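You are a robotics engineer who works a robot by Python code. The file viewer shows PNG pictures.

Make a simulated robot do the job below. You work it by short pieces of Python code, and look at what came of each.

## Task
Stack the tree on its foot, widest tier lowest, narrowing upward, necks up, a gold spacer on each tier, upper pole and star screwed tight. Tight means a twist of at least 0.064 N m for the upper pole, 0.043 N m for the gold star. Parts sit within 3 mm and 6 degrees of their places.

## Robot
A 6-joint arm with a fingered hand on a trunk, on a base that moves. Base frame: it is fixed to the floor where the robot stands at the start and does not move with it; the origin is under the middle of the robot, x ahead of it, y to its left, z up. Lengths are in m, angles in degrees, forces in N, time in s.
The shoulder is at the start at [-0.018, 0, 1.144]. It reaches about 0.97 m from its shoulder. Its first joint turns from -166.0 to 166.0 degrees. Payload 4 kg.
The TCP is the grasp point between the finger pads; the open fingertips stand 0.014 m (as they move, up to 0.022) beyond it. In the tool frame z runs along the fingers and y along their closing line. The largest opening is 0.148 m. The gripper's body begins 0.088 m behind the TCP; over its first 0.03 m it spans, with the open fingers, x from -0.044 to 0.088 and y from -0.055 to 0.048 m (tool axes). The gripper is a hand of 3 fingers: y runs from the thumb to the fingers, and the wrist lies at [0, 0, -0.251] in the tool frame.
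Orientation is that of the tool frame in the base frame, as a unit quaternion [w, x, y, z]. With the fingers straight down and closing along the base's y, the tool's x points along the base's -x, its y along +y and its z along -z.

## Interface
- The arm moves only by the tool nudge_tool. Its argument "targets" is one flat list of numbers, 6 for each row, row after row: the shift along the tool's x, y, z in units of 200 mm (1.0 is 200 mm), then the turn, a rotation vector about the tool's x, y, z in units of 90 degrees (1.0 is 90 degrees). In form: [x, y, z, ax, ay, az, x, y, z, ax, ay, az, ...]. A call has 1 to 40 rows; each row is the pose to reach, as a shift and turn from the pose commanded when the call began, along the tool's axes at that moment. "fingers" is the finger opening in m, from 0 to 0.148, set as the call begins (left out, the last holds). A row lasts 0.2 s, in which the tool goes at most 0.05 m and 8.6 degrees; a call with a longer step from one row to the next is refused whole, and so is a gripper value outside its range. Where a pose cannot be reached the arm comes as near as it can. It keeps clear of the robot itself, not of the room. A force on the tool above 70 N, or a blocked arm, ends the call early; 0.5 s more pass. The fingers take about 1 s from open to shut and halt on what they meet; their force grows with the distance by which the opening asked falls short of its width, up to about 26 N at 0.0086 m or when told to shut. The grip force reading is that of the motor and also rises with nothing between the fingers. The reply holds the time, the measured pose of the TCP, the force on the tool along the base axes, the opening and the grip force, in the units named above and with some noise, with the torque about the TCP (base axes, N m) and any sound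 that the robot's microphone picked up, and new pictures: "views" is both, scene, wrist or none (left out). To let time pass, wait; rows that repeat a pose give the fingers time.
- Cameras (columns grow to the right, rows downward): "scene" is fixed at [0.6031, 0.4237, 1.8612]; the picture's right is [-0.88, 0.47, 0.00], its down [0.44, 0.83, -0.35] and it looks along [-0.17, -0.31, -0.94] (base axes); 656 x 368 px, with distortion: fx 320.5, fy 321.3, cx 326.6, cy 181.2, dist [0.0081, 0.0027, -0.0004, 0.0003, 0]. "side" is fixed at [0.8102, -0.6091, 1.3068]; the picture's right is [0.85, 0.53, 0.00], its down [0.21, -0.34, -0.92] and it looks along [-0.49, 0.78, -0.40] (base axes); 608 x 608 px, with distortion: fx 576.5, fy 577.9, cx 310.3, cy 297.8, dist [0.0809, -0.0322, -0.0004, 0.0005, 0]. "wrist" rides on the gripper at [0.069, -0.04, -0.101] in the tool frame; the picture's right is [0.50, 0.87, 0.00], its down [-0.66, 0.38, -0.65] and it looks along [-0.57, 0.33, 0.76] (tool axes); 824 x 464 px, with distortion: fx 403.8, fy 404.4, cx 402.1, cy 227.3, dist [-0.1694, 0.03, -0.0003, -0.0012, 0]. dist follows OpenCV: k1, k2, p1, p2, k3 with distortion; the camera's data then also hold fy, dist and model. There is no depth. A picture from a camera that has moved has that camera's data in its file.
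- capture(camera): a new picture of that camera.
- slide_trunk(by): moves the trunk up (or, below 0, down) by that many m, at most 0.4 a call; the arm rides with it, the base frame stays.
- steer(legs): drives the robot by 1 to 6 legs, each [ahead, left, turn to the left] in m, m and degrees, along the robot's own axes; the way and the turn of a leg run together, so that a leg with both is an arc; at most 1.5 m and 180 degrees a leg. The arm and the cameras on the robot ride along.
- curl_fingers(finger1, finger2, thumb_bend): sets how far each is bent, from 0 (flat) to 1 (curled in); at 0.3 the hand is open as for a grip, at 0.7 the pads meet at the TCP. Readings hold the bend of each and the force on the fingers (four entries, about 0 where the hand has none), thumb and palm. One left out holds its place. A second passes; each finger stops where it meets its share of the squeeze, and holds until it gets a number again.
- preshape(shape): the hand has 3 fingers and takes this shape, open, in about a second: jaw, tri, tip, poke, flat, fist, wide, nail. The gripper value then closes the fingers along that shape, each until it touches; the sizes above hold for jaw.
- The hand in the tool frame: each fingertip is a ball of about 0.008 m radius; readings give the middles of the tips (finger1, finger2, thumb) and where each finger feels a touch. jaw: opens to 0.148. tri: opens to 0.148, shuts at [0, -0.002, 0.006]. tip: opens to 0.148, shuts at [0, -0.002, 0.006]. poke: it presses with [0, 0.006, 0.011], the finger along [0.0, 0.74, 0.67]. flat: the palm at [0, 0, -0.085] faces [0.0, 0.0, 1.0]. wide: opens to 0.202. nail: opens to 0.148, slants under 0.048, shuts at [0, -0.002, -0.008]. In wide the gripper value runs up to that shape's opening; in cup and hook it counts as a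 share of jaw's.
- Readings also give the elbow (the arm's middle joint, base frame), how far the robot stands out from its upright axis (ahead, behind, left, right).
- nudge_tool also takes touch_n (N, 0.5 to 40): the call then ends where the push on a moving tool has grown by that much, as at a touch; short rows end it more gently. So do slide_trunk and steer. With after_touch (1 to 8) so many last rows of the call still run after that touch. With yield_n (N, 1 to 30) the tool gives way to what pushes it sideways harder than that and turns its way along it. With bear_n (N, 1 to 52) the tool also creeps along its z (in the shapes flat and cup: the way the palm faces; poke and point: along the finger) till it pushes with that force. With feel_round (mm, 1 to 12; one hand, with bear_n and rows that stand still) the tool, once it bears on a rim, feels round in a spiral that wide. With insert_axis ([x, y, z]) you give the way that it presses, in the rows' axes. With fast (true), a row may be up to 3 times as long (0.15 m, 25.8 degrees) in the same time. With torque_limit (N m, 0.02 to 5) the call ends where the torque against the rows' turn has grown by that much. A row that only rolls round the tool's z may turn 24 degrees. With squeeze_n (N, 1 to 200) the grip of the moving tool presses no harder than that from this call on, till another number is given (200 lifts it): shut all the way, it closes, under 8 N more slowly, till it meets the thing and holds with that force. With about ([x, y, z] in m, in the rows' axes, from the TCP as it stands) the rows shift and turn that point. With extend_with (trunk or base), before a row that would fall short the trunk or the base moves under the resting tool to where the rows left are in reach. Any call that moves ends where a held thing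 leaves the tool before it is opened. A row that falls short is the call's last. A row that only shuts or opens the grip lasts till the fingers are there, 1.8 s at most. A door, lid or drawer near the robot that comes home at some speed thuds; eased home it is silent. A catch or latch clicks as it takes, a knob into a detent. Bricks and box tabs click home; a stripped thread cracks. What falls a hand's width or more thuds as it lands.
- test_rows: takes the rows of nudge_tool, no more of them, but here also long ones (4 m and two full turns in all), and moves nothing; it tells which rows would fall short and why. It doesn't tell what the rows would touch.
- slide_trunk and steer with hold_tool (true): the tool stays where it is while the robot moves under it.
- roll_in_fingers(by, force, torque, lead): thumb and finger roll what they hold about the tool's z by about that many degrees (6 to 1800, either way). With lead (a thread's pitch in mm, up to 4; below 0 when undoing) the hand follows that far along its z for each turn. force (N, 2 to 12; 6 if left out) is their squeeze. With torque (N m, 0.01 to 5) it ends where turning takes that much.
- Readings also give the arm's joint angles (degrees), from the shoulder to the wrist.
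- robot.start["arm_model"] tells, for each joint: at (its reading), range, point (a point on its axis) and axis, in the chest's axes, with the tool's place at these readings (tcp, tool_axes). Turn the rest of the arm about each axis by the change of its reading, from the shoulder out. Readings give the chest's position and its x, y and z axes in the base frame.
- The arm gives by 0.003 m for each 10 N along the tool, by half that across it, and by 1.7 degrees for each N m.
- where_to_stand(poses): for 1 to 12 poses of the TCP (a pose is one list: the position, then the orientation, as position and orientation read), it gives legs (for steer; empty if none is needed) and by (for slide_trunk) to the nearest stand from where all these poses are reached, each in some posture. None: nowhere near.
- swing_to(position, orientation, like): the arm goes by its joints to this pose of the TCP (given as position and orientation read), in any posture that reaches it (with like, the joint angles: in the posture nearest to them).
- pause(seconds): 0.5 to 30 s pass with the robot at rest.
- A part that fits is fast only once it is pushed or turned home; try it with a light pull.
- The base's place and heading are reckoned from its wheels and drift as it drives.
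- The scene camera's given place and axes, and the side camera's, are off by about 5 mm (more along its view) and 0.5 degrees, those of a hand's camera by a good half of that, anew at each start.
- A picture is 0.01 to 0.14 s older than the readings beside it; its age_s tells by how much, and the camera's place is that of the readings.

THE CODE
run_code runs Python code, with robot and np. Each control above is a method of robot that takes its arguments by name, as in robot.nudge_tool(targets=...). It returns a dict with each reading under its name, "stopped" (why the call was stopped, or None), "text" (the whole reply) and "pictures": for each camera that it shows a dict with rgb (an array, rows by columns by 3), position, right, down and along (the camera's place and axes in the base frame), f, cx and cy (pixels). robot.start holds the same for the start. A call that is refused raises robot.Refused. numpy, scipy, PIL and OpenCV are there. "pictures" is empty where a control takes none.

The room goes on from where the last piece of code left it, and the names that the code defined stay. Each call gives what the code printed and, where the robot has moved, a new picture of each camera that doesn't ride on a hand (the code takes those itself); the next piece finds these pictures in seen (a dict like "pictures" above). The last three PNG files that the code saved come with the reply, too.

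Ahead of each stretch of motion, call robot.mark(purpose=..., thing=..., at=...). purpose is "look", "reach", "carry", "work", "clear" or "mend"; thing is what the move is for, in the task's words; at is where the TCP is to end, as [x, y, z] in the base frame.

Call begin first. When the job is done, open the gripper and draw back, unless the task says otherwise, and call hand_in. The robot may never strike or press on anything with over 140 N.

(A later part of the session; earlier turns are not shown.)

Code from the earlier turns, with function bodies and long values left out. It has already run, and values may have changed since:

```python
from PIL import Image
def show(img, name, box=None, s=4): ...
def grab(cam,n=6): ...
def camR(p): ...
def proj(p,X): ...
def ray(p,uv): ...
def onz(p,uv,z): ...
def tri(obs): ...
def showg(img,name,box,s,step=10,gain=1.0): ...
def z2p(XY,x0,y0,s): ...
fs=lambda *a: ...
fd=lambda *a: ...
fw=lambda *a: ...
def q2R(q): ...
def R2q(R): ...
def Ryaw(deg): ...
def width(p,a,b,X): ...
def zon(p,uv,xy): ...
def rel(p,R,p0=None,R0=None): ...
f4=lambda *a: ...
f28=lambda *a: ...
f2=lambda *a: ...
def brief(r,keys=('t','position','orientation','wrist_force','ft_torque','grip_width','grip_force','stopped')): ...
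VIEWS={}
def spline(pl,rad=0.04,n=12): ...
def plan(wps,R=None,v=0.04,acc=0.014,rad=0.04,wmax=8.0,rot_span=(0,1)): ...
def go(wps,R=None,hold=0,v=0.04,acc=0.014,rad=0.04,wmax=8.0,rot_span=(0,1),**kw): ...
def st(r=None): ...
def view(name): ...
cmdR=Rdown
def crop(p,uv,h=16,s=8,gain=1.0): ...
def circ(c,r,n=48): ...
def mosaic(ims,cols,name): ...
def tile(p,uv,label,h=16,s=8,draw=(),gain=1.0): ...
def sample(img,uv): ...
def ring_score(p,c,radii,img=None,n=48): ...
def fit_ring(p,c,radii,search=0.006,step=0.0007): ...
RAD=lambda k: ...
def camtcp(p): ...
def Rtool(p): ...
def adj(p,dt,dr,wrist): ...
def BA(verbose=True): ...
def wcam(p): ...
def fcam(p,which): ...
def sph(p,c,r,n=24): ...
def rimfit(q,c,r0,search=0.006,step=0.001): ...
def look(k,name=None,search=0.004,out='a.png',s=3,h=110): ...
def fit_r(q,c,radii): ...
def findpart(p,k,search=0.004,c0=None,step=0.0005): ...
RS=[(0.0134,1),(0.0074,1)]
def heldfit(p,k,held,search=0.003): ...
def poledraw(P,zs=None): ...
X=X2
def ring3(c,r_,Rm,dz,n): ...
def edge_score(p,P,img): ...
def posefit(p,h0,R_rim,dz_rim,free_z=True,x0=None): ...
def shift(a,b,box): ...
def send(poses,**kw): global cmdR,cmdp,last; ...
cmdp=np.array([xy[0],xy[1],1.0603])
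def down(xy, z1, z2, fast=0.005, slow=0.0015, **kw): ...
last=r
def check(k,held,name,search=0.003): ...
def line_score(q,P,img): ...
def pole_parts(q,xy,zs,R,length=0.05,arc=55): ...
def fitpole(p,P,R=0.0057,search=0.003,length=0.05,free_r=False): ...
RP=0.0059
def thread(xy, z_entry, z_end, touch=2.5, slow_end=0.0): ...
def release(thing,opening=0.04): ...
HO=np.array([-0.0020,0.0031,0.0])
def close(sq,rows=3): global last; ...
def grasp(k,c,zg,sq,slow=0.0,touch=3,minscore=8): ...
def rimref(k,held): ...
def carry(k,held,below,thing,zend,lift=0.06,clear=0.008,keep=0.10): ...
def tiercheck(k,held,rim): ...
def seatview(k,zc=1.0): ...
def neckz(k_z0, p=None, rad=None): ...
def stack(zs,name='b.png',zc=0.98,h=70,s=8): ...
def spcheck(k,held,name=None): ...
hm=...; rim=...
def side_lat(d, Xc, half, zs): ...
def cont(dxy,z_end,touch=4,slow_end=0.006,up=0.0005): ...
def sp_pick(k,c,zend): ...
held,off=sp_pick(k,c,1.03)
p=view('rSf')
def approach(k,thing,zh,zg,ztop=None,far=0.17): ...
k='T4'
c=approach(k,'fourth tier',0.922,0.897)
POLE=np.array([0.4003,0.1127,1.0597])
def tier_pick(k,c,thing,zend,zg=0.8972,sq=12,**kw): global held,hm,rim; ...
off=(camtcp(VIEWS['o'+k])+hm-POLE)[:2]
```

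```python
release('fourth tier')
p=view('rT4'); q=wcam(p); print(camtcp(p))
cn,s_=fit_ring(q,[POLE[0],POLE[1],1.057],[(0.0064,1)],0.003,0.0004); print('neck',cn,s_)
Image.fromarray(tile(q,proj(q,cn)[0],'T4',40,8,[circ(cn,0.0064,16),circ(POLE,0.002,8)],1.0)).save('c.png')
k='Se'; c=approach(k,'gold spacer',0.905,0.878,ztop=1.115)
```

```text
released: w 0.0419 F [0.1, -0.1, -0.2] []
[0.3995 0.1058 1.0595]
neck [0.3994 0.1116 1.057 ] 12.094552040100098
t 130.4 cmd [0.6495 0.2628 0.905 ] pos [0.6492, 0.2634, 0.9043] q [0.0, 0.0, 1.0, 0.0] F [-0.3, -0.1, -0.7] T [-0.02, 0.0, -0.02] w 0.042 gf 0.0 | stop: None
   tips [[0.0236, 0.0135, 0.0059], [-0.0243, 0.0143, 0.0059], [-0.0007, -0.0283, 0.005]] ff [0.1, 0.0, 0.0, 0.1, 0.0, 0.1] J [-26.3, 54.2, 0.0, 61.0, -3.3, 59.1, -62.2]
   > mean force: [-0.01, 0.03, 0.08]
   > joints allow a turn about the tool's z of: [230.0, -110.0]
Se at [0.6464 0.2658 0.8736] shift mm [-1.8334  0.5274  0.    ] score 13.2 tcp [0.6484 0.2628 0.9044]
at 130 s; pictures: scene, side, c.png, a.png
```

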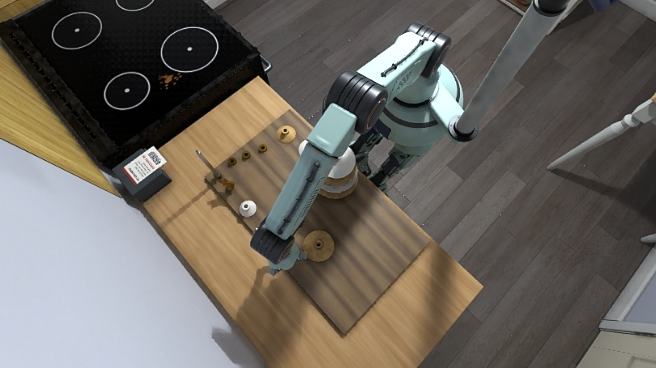

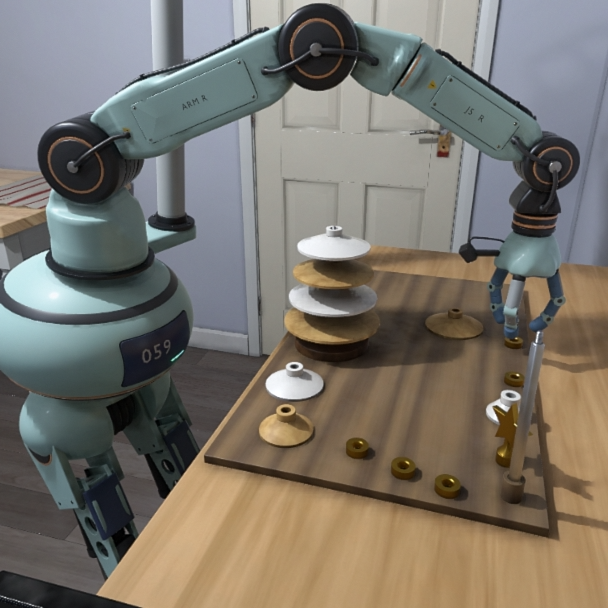

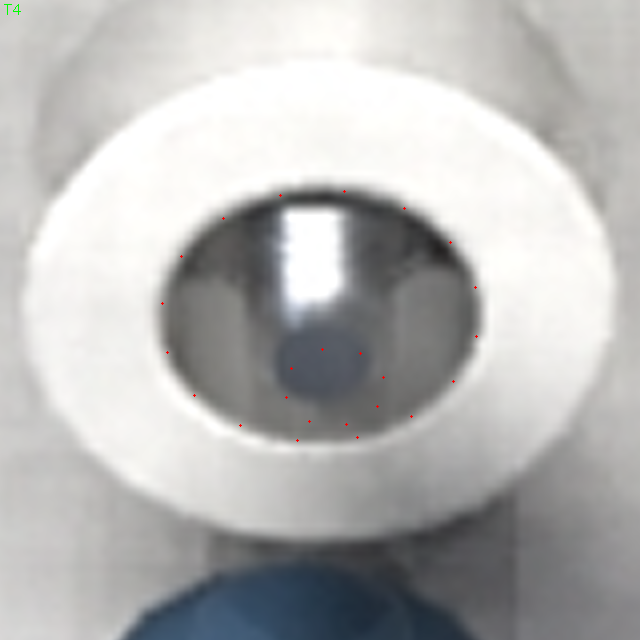

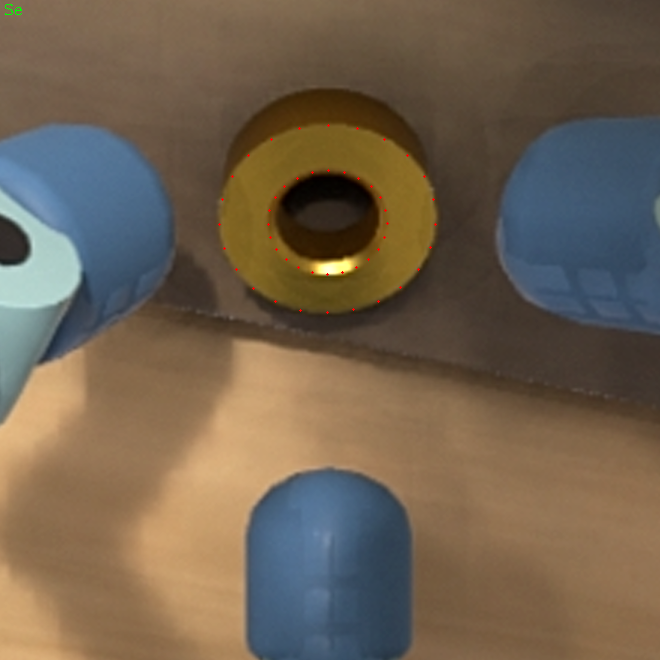

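```python
POLE=np.array([0.4000,0.1122,1.0597])
held=grasp(k,c,0.8755,8,slow=0.006,touch=2)
def usual(k,held,z=-0.0045):
    p=VIEWS['c'+k]; cam=wcam(p)['position']-camtcp(p); return cam+(held-cam)*(z-cam[2])/(held[2]-cam[2])
if held is not None and last['grip_force']>4 and last['grip_width']>0.018:
    held=usual(k,held); carry(k,held,0.0145,'gold spacer',1.0715,clear=0.014,keep=0.12)
    p=view('o'+k); q=wcam(p); h,s_,c,rad=heldfit(p,k,held,0.003)
    print('tcp-cmd',(camtcp(p)-cmdp)*1e3,'held',h,'bore-pole',(c-POLE)*1e3)
    d=fcam(robot.capture(camera='side')['pictures']['side'],'side')
    ax=np.array([[POLE[0],POLE[1],z] for z in np.arange(1.03,1.1,0.01)])
    mosaic([tile(q,(410,160),k,75,4,[circ(c,r_,24) for r_,_ in rad]+[circ([POLE[0],POLE[1],1.057],0.0119,36),circ([POLE[0],POLE[1],1.057],0.0064,18)],1.0),tile(d,proj(d,POLE+[0,0,0.01])[0],'side',50,6,[ax])],2,'b.png')
```

```text
t 132.9 cmd [0.6495 0.2626 0.878 ] pos [0.649, 0.2634, 0.8771] q [0.0, 0.0, 1.0, 0.0] F [-0.2, -0.3, 2.1] T [0.01, 0.08, -0.01] w 0.0389 gf 0.0 | stop: stopped in row 9: the force on the tool changed by as much as was asked; the commanded pose now lies on the row's line, as far along as the tool got
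   tips [[0.0236, 0.0135, 0.0059], [-0.0243, 0.0143, 0.0059], [-0.0007, -0.0284, 0.006]] ff [1.9, 0.1, 0.1, 0.0, 0.2, 0.0] J [-26.1, 56.5, 0.0, 61.0, -3.3, 56.9, -62.3]
   > touch: [[0.0233, 0.0147, 0.0154], -, -]
   > joints allow a turn about the tool's z of: [230.0, -110.0]
   > stopped in row 9: the force on the tool changed by as much as was asked; the commanded pose now lies on the row's line, as far along as the tool got
before closing: off centre mm [-0.2965  0.5196] score 13.4 z 0.8779737810044007
t 134.0 cmd [0.6495 0.2626 0.878 ] pos [0.649, 0.2635, 0.8769] q [0.0, 0.0, 1.0, 0.0] F [-0.4, 0.6, 0.3] T [-0.02, 0.04, 0.03] w 0.0214 gf 8.2 | stop: None
   tips [[0.0182, 0.01, 0.0059], [-0.0172, 0.0105, 0.0052], [0.0001, -0.0171, 0.0062]] ff [3.9, 3.9, 0.1, 0.1, 3.0, 0.0] J [-26.1, 56.5, 0.0, 61.1, -3.3, 56.8, -62.3]
   > mean force: [-0.87, 0.45, 2.55]
   > touch: [[0.0122, 0.0081, 0.0079], [-0.0123, 0.0064, 0.0076], [-0.0004, -0.0105, 0.0062]]
   > joints allow a turn about the tool's z of: [230.0, -110.0]
Se at [0.6478 0.2673 0.8736] shift mm [0.0004 1.6042 0.    ] score 12.0 tcp [0.6502 0.2621 0.8777]
held [-0.0024  0.0052 -0.0041]
t 137.3 cmd [0.4022 0.1068 1.0882] pos [0.4033, 0.1076, 1.0884] q [0.0, 0.0, 1.0, 0.0] F [-0.6, -0.5, -0.5] T [-0.02, 0.02, 0.0] w 0.0225 gf 8.4 | stop: None
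   tips [[0.0163, 0.0095, 0.0058], [-0.0172, 0.0085, 0.0053], [-0.0003, -0.0169, 0.0046]] ff [5.6, 7.4, 0.0, 0.0, 6.5, 0.0] J [-22.6, -1.2, 0.0, 121.8, -3.0, 53.5, -65.7]
   > mean force: [0.15, -0.15, -0.62]
   > touch: [[0.0108, 0.008, 0.0044], [-0.0126, 0.0057, 0.0049], [-0.0009, -0.0108, 0.0046]]
   > joints allow a turn about the tool's z of: [230.0, -100.0]
tcp-cmd [0.4586 1.0494 1.7646] held [-0.0013  0.0055 -0.0045] bore-pole [ 1.3839  1.2089 25.7646]
at 137 s; pictures: scene, side, a.png, b.png
```

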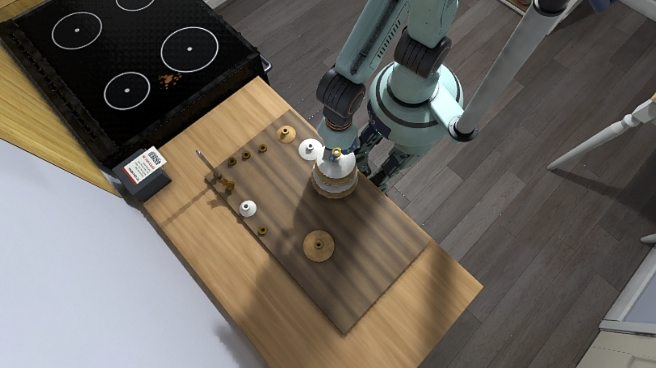

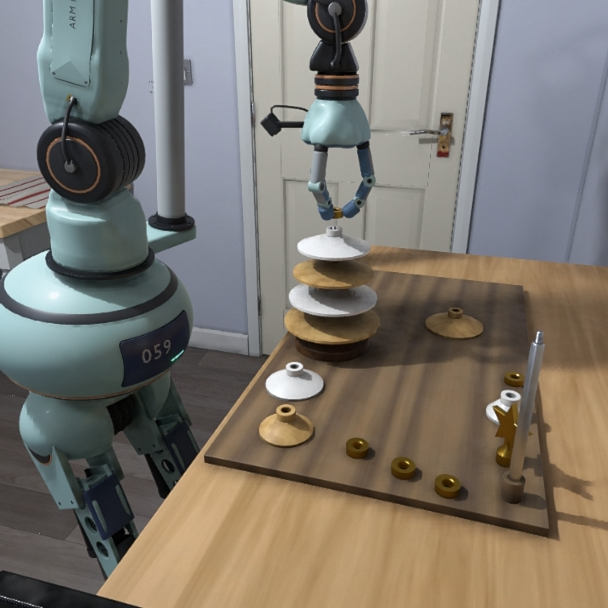

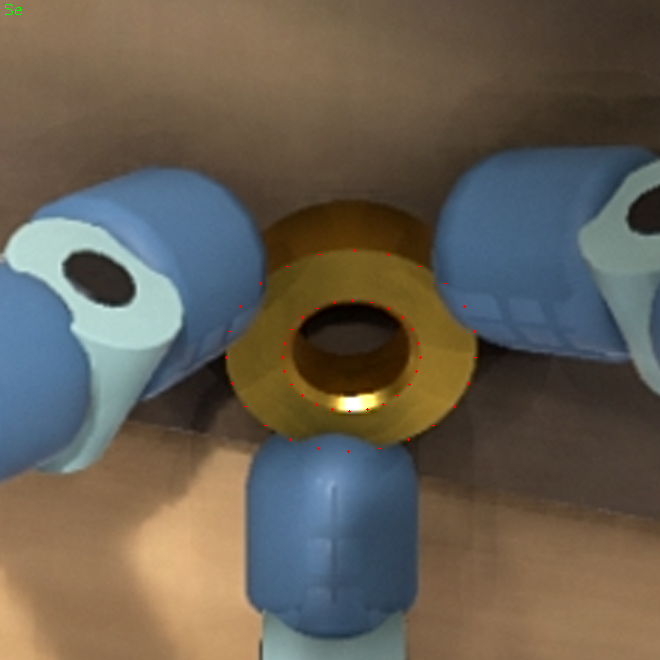

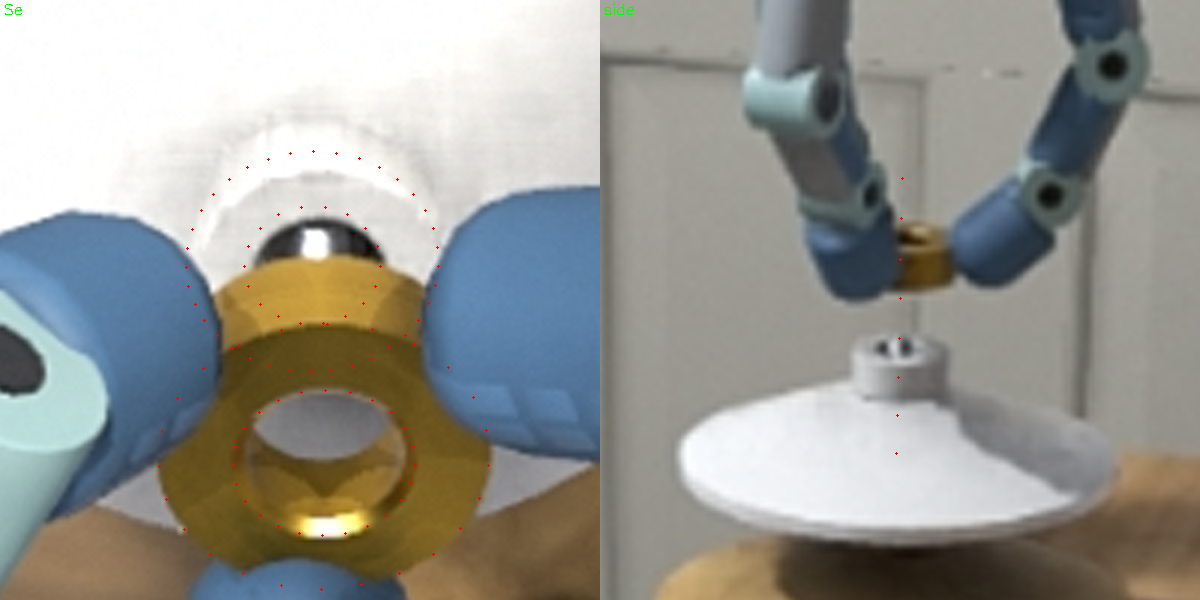

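```python
r=down(cmdp[:2]-[0.0005,0.0002],1.075,1.068,touch_n=2.5); st()
p=view('s'+k); q=wcam(p); h,s_,c,rad=heldfit(p,k,held,0.003); print(camtcp(p),h)
d=fcam(robot.capture(camera='side')['pictures']['side'],'side')
mosaic([tile(q,proj(q,c)[0]+[0,-10],k,60,5,[circ(c,r_,24) for r_,_ in rad]+[circ([c[0],c[1],c[2]-0.0073],0.002,8)],1.2),tile(d,proj(d,POLE+[0,0,0.01])[0],'side',50,6,[ax])],2,'b.png')
```

```text
t 139.4 cmd [0.4017 0.1066 1.0708] pos [0.4032, 0.1063, 1.0699] q [0.0, 0.0, 1.0, 0.0] F [-0.7, 0.8, 1.0] T [-0.01, 0.01, -0.01] w 0.0229 gf 7.8 | stop: stopped in row 8: the force on the tool changed by as much as was asked; the commanded pose now lies on the row's line, as far along as the tool got
   tips [[0.0163, 0.0095, 0.0058], [-0.0172, 0.0085, 0.0053], [-0.0003, -0.0169, 0.0046]] ff [5.9, 8.0, 0.0, 0.1, 7.0, 0.1] J [-22.5, 0.4, 0.0, 123.4, -3.2, 50.3, -65.6]
   > touch: [[0.0107, 0.0079, 0.0044], [-0.0119, 0.0056, 0.0051], [-0.0008, -0.0107, 0.0042]]
   > joints allow a turn about the tool's z of: [230.0, -100.0]
   > stopped in row 8: the force on the tool changed by as much as was asked; the commanded pose now lies on the row's line, as far along as the tool got
[0.4032 0.1068 1.0708] [-0.0011  0.0058 -0.0045]
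at 139 s; pictures: scene, side, b.png
```

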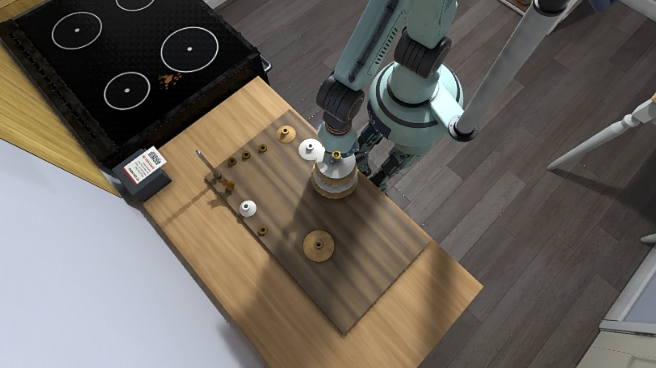

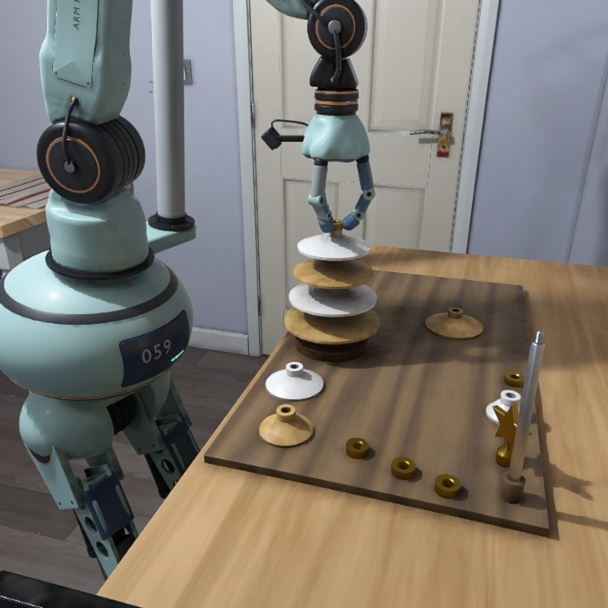

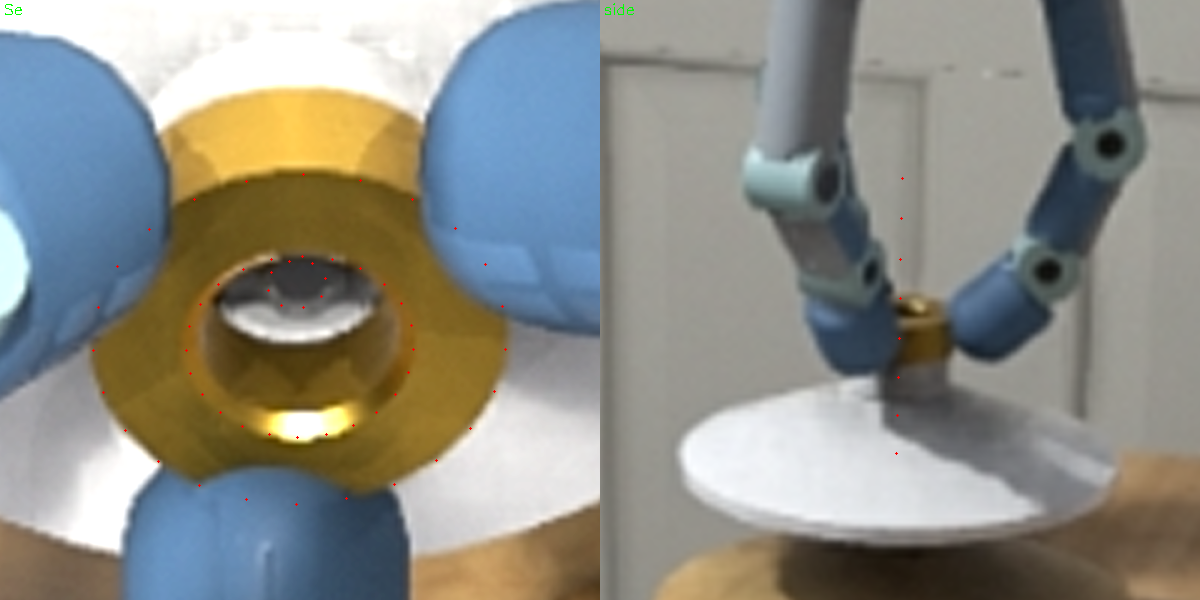

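```python
U=X['utip'].copy(); print(U)
u=np.array([0.866,-0.5,0]); hov=np.array([U[0],U[1],1.035])-HO-[0.0008,0,0]
wps=[[cmdp[0],cmdp[1],1.115],hov-u*0.12+[0,0,0.045],hov-u*0.03,hov]
ps=plan(wps,rad=[0.025,0.05,0.02],acc=0.009)
t=robot.test_rows(targets=[float(x) for p_,R_ in ps for x in rel(p_,R_)]); print(len(ps),t['text'])
robot.mark(purpose='clear',thing='gold spacer',at=[float(cmdp[0]),float(cmdp[1]),1.11])
r=robot.preshape(shape='tip'); last=r; st()
p=view('rSe'); q=wcam(p)
cS,s_=fit_ring(q,[POLE[0],POLE[1],1.067],RS,0.004,0.0005); print('spacer',cS,s_,camtcp(p))
Image.fromarray(tile(q,proj(q,cS)[0]+[0,-10],k,60,5,[circ(cS,r_,24) for r_,_ in RS]+[circ([cS[0],cS[1],1.0597],0.002,8)],1.2)).save('a.png')
```

```text
[ 0.7334 -0.0803  1.0595]
15 every row is in reach
fingertips at the last pose, as now bent (base frame): [[0.718, -0.074, 1.029], [0.752, -0.074, 1.029], [0.735, -0.1, 1.029]]
t 140.3 cmd [0.4017 0.1066 1.0708] pos [0.4031, 0.1063, 1.0696] q [0.0, 0.0, 1.0, 0.0] F [-0.2, 0.4, -0.2] T [0.01, 0.01, 0.02] w 0.1358 gf 0.1 | stop: None
   tips [[0.0671, 0.0377, 0.0079], [-0.0667, 0.0391, 0.0071], [0.0001, -0.0788, 0.0075]] ff [0.1, 0.1, 0.0, 0.0, 0.0, 0.0] J [-22.5, 0.5, 0.0, 123.4, -3.2, 50.3, -65.6]
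spacer [0.4012 0.1118 1.067 ] 16.575023651123047 [0.4032 0.1068 1.0705]
at 140 s; pictures: scene, side, a.png
```

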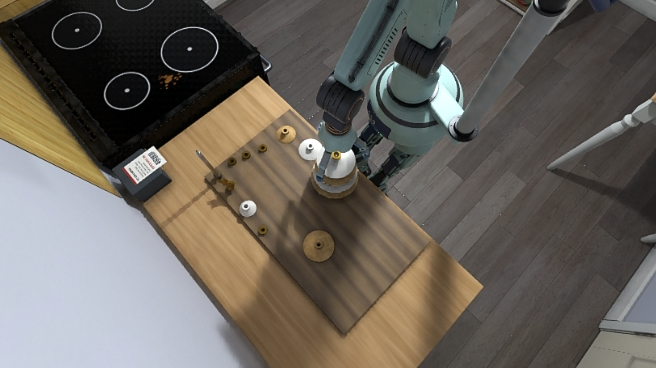

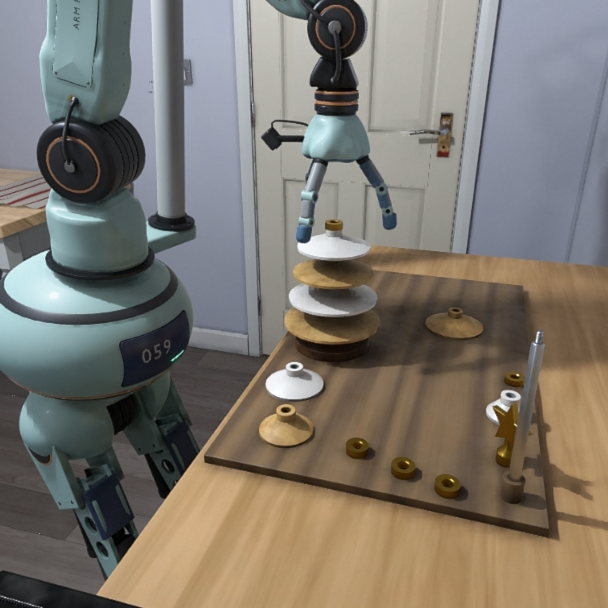

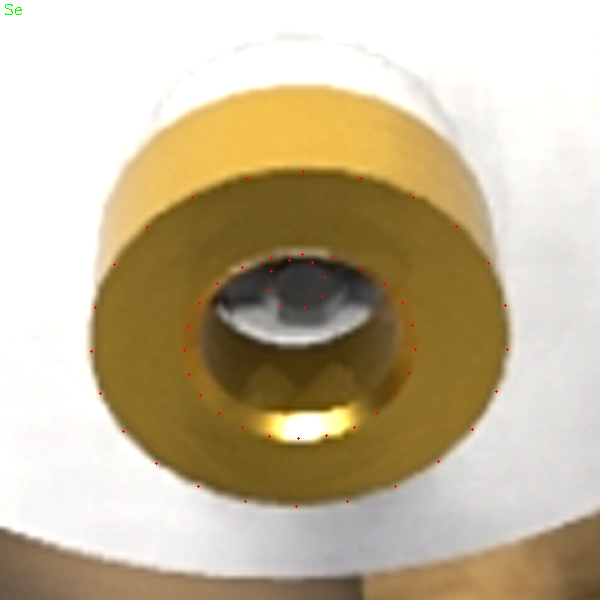

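```python
robot.mark(purpose='reach',thing='upper pole',at=[float(hov[0]),float(hov[1]),0.998])
r=go(wps,rad=[0.025,0.05,0.02],acc=0.009,hold=2,fingers=0.055); st()
p=view('hU'); q=wcam(p); uxy,s_,R_=fitpole(p,U,RP,search=0.004); print('pole',uxy,s_,'rel',(uxy-camtcp(p)[:2])*1e3,camtcp(p))
d=fcam(robot.capture(camera='side')['pictures']['side'],'side')
Image.fromarray(tile(q,(410,170),'U',170,3,[L[::3] for L in pole_parts(q,uxy,U[2]-0.0117,RP,0.15)],1.1)).save('a.png')
```

```text
t 144.0 cmd [ 0.7346 -0.0834  1.035 ] pos [0.7347, -0.082, 1.0332] q [0.0, 0.0, 1.0, 0.0] F [-0.3, -0.1, 0.1] T [-0.02, -0.03, -0.02] w 0.0563 gf 0.0 | stop: None
   tips [[0.031, 0.0179, 0.0058], [-0.0317, 0.0168, 0.006], [-0.0004, -0.0358, 0.0048]] ff [0.1, 0.1, 0.1, 0.1, 0.0, 0.0] J [4.9, 50.4, 0.0, 44.9, 0.6, 78.3, -95.0]
   > mean force: [-0.26, 0.07, 0.22]
   > joints allow a turn about the tool's z of: [260.0, -70.0]
pole [ 0.7336 -0.0792] 20.479816436767578 rel [-1.1614  4.3531] [ 0.7347 -0.0836  1.0351]
at 144 s; pictures: scene, side, a.png
```

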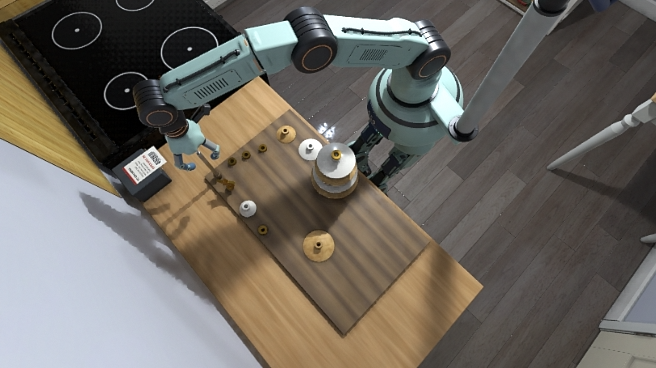

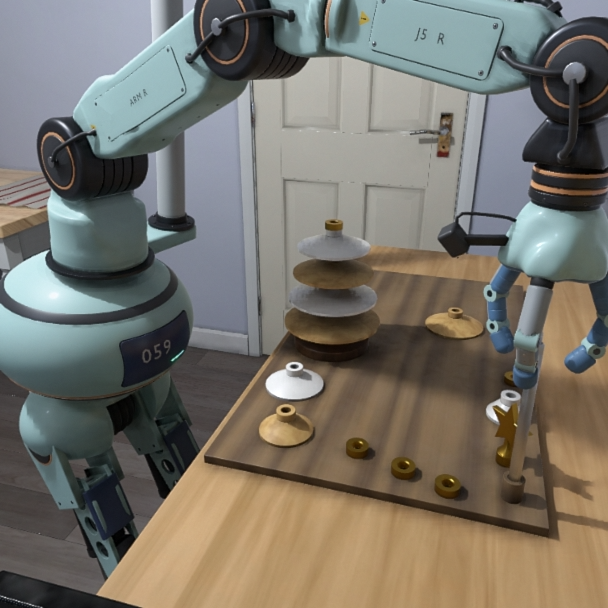

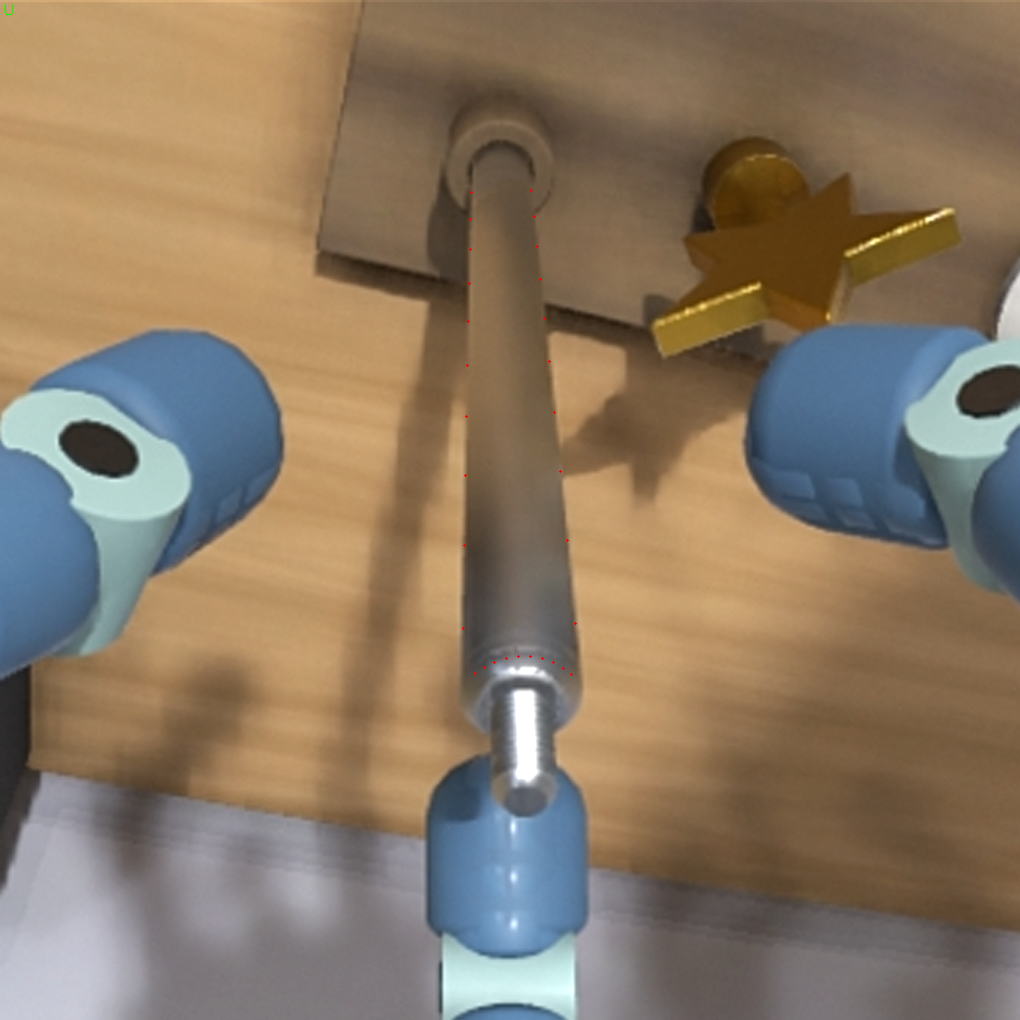

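```python
tipx=onz(q,np.array([414.5,266.8]),1.0595); print(tipx,(tipx-camtcp(p))*1e3)
rel_=0.5*((tipx-camtcp(p))[:2]+(uxy-camtcp(p)[:2]))
r=down(cmdp[:2]+rel_-HO[:2],0.996,0.996,fast=0.008,fingers=0.026); st()
p=view('gU'); q=wcam(p); uxy,s_,R_=fitpole(p,U,RP,search=0.004); print('pole',uxy,s_,'rel',(uxy-camtcp(p)[:2])*1e3,camtcp(p))
Image.fromarray(tile(q,(410,240),'U',220,2,[L[::3] for L in pole_parts(q,uxy,U[2]-0.0117,RP,0.15)],1.1)).save('a.png')
```

```text
[ 0.7343 -0.079   1.0595] [-0.4263  4.5548 24.3784]
t 145.5 cmd [ 0.7358 -0.0821  0.996 ] pos [0.7375, -0.0814, 0.9948] q [0.0, 0.0, 1.0, 0.0] F [0.2, 0.3, 0.5] T [-0.02, 0.0, 0.0] w 0.0283 gf 6.1 | stop: None
   tips [[0.0156, 0.0094, 0.0038], [-0.0135, 0.0083, 0.0043], [0.0005, -0.0195, 0.0036]] ff [0.0, 0.0, 0.1, 0.1, 0.0, 0.0] J [4.7, 52.1, 0.0, 48.2, 0.5, 73.4, -94.9]
   > joints allow a turn about the tool's z of: [260.0, -70.0]
pole [ 0.7318 -0.0793] 17.27215003967285 rel [-3.3589  1.7357] [ 0.7351 -0.081   0.9963]
at 145 s; pictures: scene, side, a.png
```

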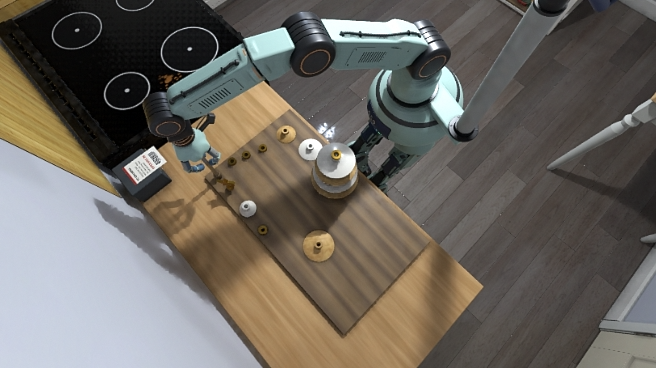

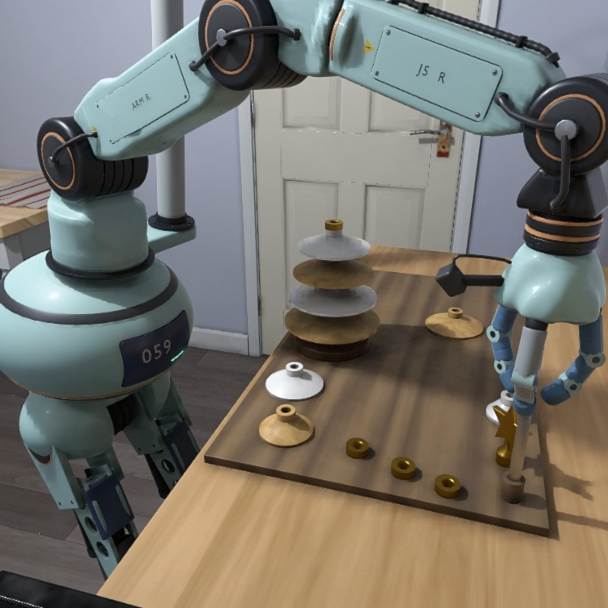

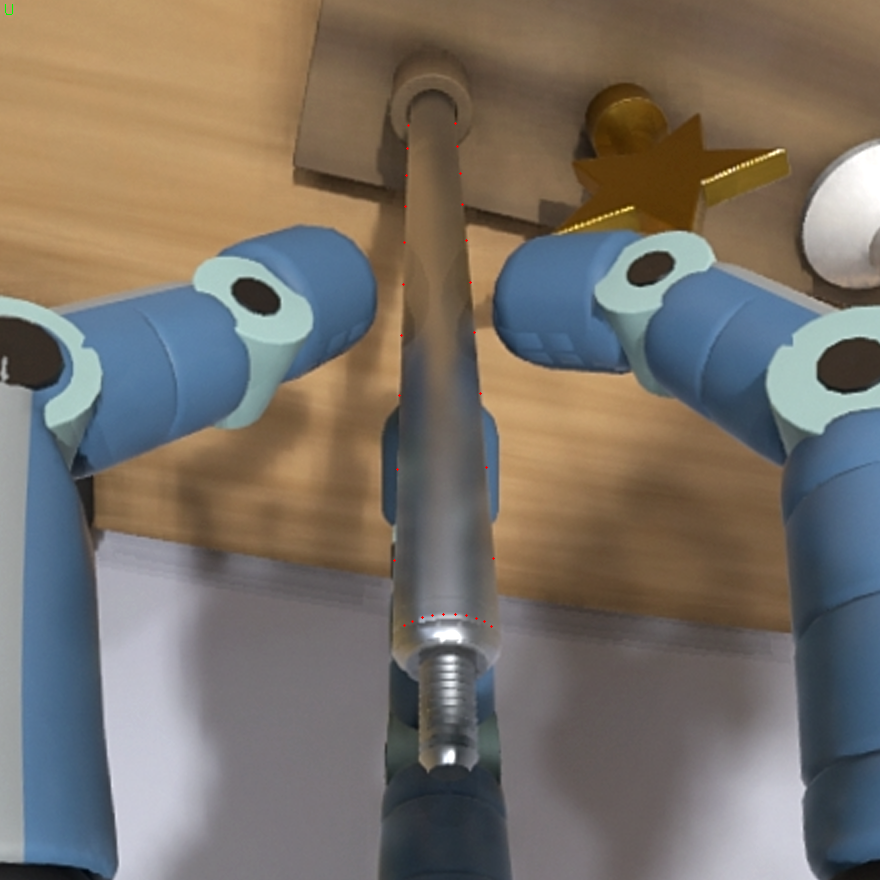

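```python
close(14,rows=4)
p=view('cU'); q=wcam(p); t0=camtcp(p); print(t0)
Image.fromarray(tile(q,(410,240),'U',220,2,[],1.1)).save('b.png')
ok=last['grip_force']>7 and 0.004<last['grip_width']<0.016
if ok:
    robot.mark(purpose='carry',thing='upper pole',at=[0.402,0.109,1.191])
    r=send([(cmdp+[0,0,dz],cmdR) for dz in np.arange(0.005,0.0351,0.005)],touch_n=5); st()
    p=view('lU'); q=wcam(p); print(camtcp(p))
    d=fcam(robot.capture(camera='side')['pictures']['side'],'side')
    mosaic([tile(q,(410,200),'U',200,2,[],1.1),tile(d,proj(d,[U[0],U[1],0.96])[0],'side',100,4,[np.array([[U[0],U[1],z] for z in np.arange(0.87,1.1,0.01)])],1.2)],2,'a.png')
```

```text
t 147.2 cmd [ 0.7358 -0.0821  0.996 ] pos [0.7375, -0.0816, 0.9949] q [0.0, 0.0, 1.0, 0.0] F [-0.5, -0.9, 1.0] T [0.0, 0.03, -0.02] w 0.0091 gf 13.7 | stop: None
   tips [[0.0093, 0.0049, 0.005], [-0.0077, 0.0052, 0.006], [-0.0008, -0.0125, 0.0051]] ff [13.0, 12.7, 0.0, 0.0, 13.5, 0.0] J [4.7, 52.0, 0.0, 48.3, 0.5, 73.3, -94.9]
   > mean force: [-0.08, -0.02, 0.43]
   > touch: [[0.0047, 0.0012, 0.0054], [-0.0035, 0.0027, 0.0064], [-0.0001, -0.0073, 0.0047]]
   > joints allow a turn about the tool's z of: [260.0, -70.0]
[ 0.7352 -0.0811  0.9964]
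t 149.1 cmd [ 0.7358 -0.0821  1.031 ] pos [0.7362, -0.0819, 1.0308] q [0.0, 0.0, 1.0, 0.0] F [0.2, -0.7, 0.1] T [0.0, 0.02, 0.03] w 0.0091 gf 14.3 | stop: None
   tips [[0.0093, 0.0049, 0.005], [-0.0077, 0.0052, 0.006], [-0.0008, -0.0125, 0.0051]] ff [13.0, 12.7, 0.0, 0.1, 13.5, 0.1] J [4.8, 50.7, 0.0, 44.9, 0.5, 78.1, -94.9]
   > touch: [[0.0056, 0.0019, 0.0058], [-0.0041, 0.0028, 0.0062], [0.0, -0.0079, 0.0051]]
   > joints allow a turn about the tool's z of: [260.0, -70.0]
[ 0.7372 -0.0815  1.0321]
at 149 s; pictures: scene, side, b.png, a.png
```

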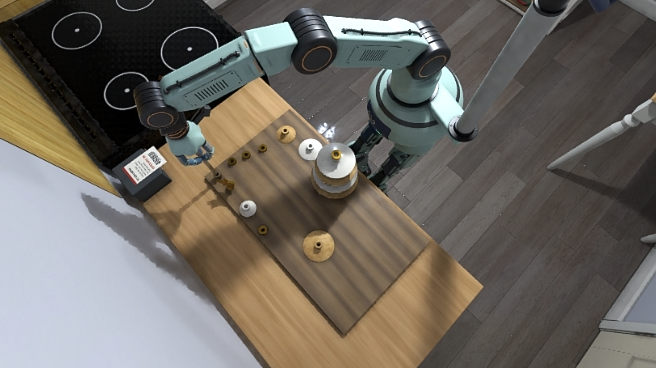

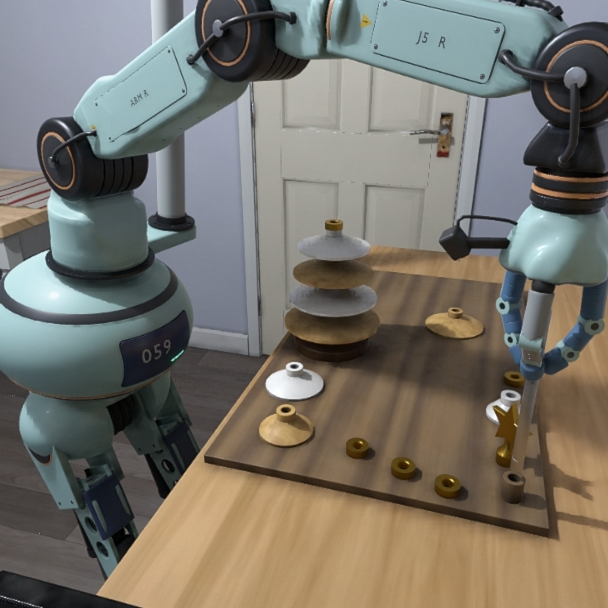

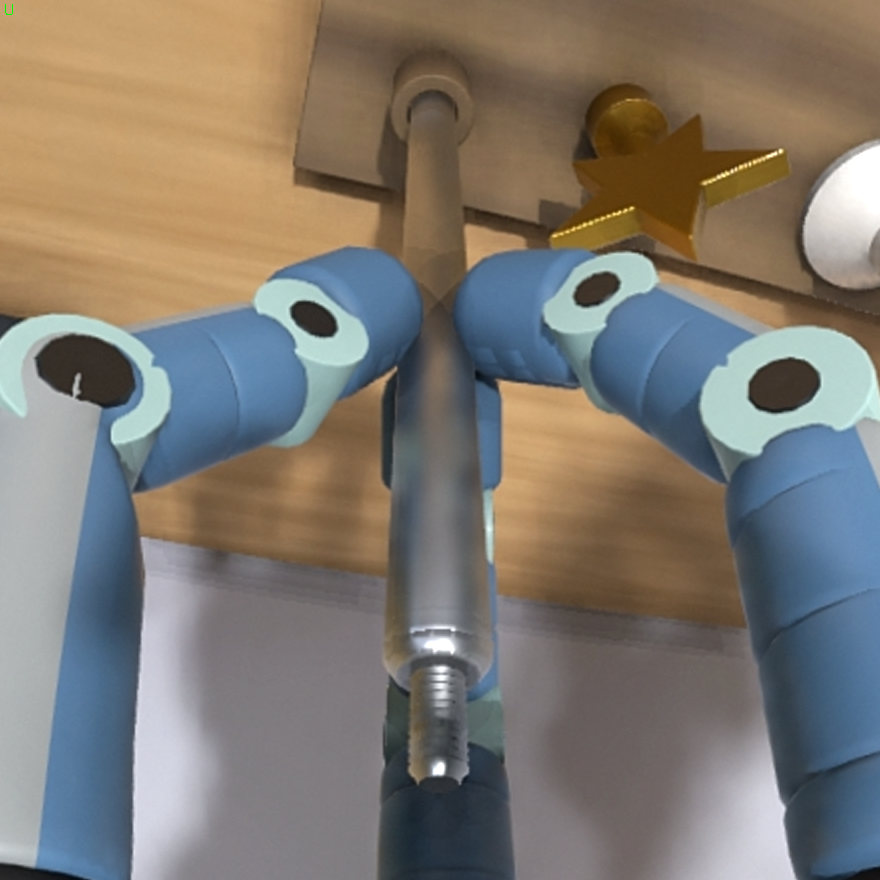

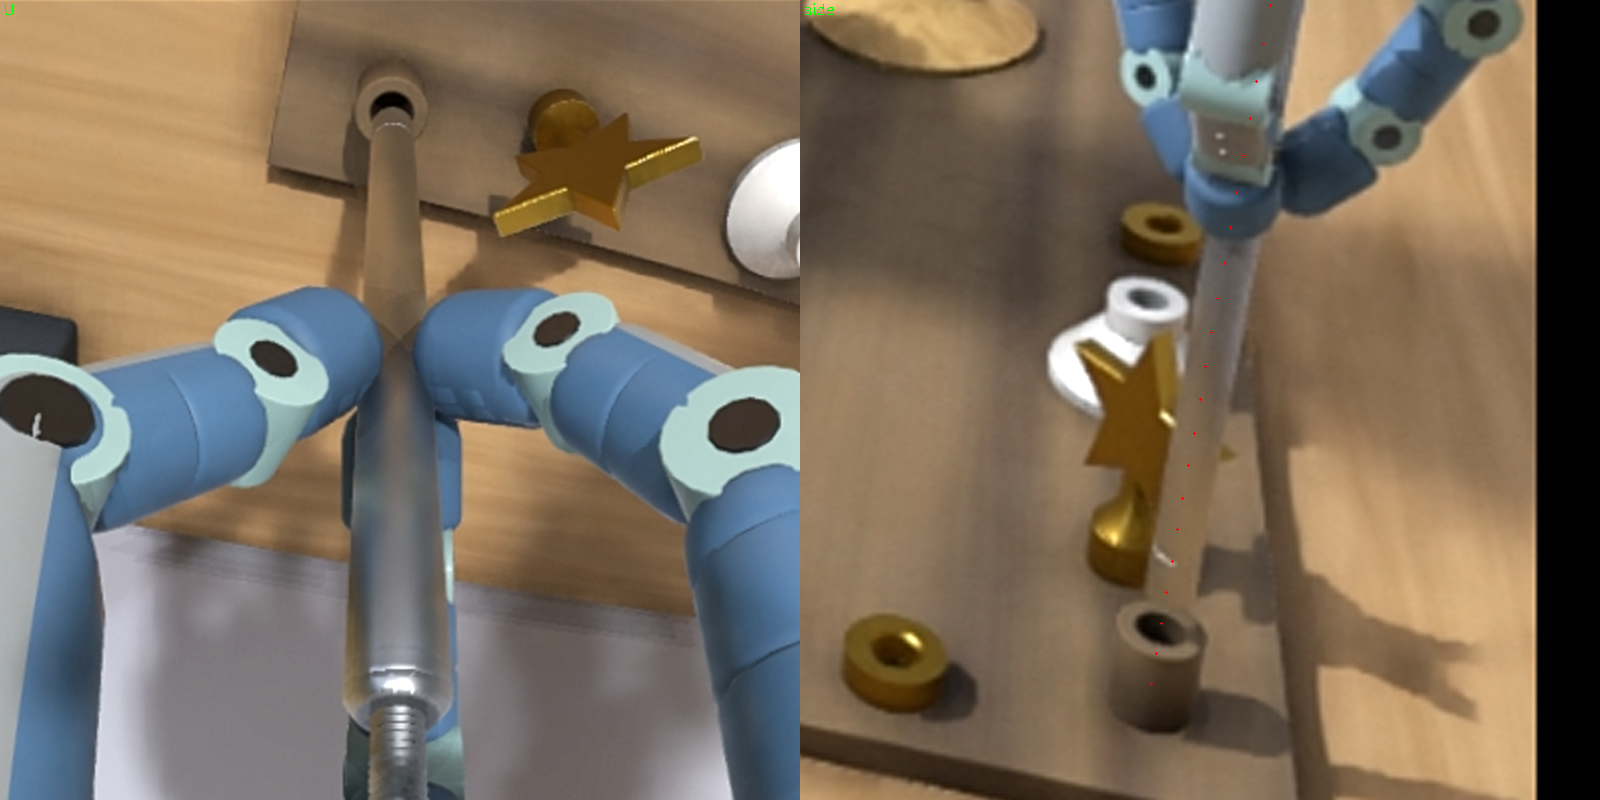

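```python
ims=[]
for n_ in ['hU','cU']:
    q=wcam(VIEWS[n_]); uv=proj(q,[0.714,-0.03,0.905])[0]; print(n_,uv); ims.append(tile(q,np.round(uv),n_,70,5,[],1.5))
mosaic(ims,2,'a.png')
d=fcam(grab('side',4),'side'); Image.fromarray(tile(d,(510,435),'side',45,10,[],1.4)).save('b.png')
```

```text
hU [495.9862  82.3712]
cU [507.3579 106.7205]
at 149 s; pictures: a.png, b.png
```

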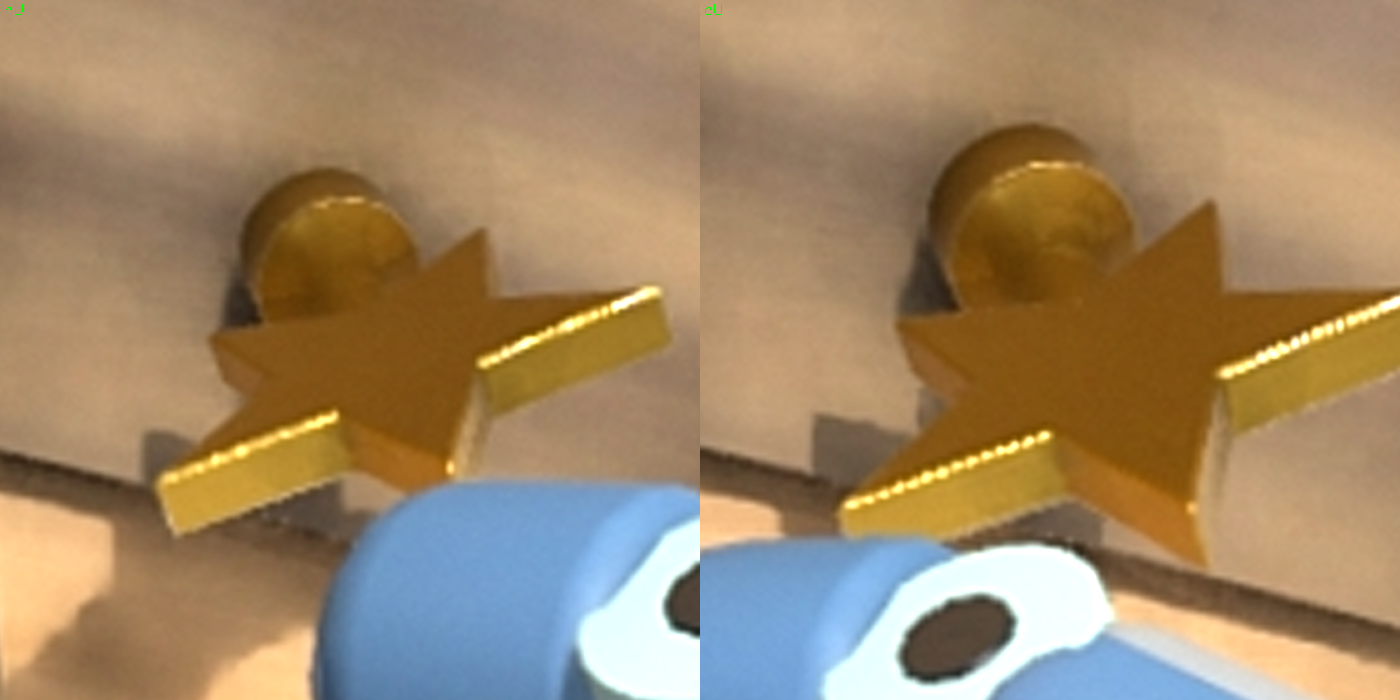

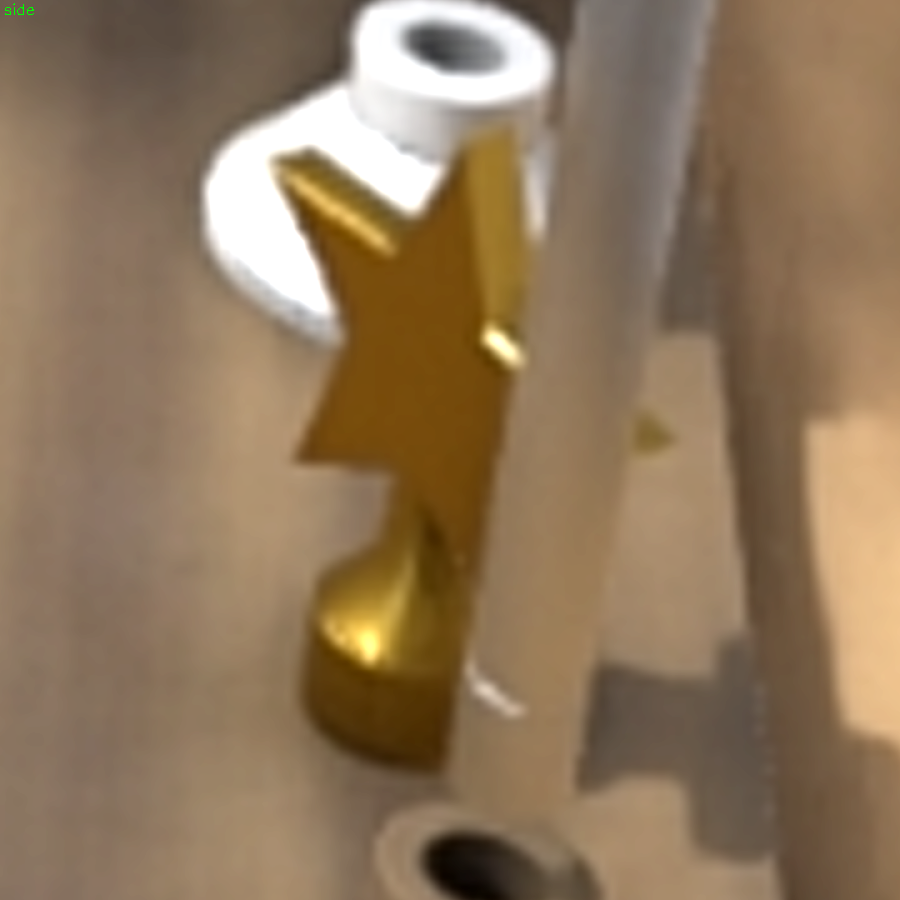

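```python
def t2p(XY,uv,h,s): return np.array(uv,float)-h+(np.array(XY)+0.5)/s
qh=wcam(VIEWS['hU']); qc=wcam(VIEWS['cU'])
fh=lambda *a: t2p(a,(496,82),70,5); fc=lambda *a: t2p((a[0]-700,a[1]),(507,107),70,5); fd2=lambda *a: t2p(a,(510,435),45,10)
SP={}
for nm,o in {'armA front':[(qh,fh(660,286)),(d,fd2(270,160))],'armA back':[(qh,fh(671,342)),(d,fd2(312,148))],
 'legA front':[(qh,fh(485,229)),(qc,fc(1213,199)),(d,fd2(296,461))],
 'top front':[(qh,fh(450,482)),(qc,fc(1194,512)),(d,fd2(463,138))],'top back':[(qc,fc(1207,567)),(d,fd2(512,123))],
 'armB back':[(qh,fh(179,537)),(d,fd2(679,438))],'armB front':[(qh,fh(158,480)),(qc,fc(840,510))],
 'legB front':[(qh,fh(209,335)),(qc,fc(895,322))]}.items():
    SP[nm],res=tri(o); print(nm,SP[nm],res)
for z in (0.874,0.876,0.878):
    cb,s_=fit_ring(qc,[0.7125,-0.029,z],[(0.0105,1)],0.004,0.0005); print(fit_r(qc,cb,[(0.0105,1)]))
```

```text
armA front [ 0.6869 -0.0101  0.919 ] [array([-0.3,  1.1]), array([-0.5,  0.1])]
armA back [ 0.6907 -0.005   0.9192] [array([-0.1,  0.3]), array([-0.1,  0. ])]
legA front [ 0.6961 -0.0162  0.8841] [array([0.7, 0.3]), array([-1.1,  0.5]), array([-0.4,  0. ])]
top front [ 0.7113 -0.0265  0.9407] [array([ 1.5, -1.8]), array([-1.6,  0.4]), array([ 0.7, -0.2])]
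top back [ 0.7145 -0.0211  0.9406] [array([-0. ,  0.1]), array([-0.,  0.])]
armB back [ 0.7393 -0.0395  0.9201] [array([ 0. , -0.1]), array([ 0., -0.])]
armB front [ 0.7313 -0.0489  0.93  ] [array([ 0.7, -0.2]), array([-0.8,  0.2])]
legB front [ 0.7228 -0.0423  0.8962] [array([ 0.6, -0.2]), array([-0.7,  0.3])]
(array([ 0.7105, -0.0288,  0.874 ]), array([0.0108]), np.float64(4.87083625793457))
(array([ 0.7101, -0.0296,  0.876 ]), array([0.0107]), np.float64(4.870774745941162))
(array([ 0.7097, -0.0304,  0.878 ]), array([0.0106]), np.float64(4.87063455581665))
at 149 s; pictures: none, as the robot has not moved
```

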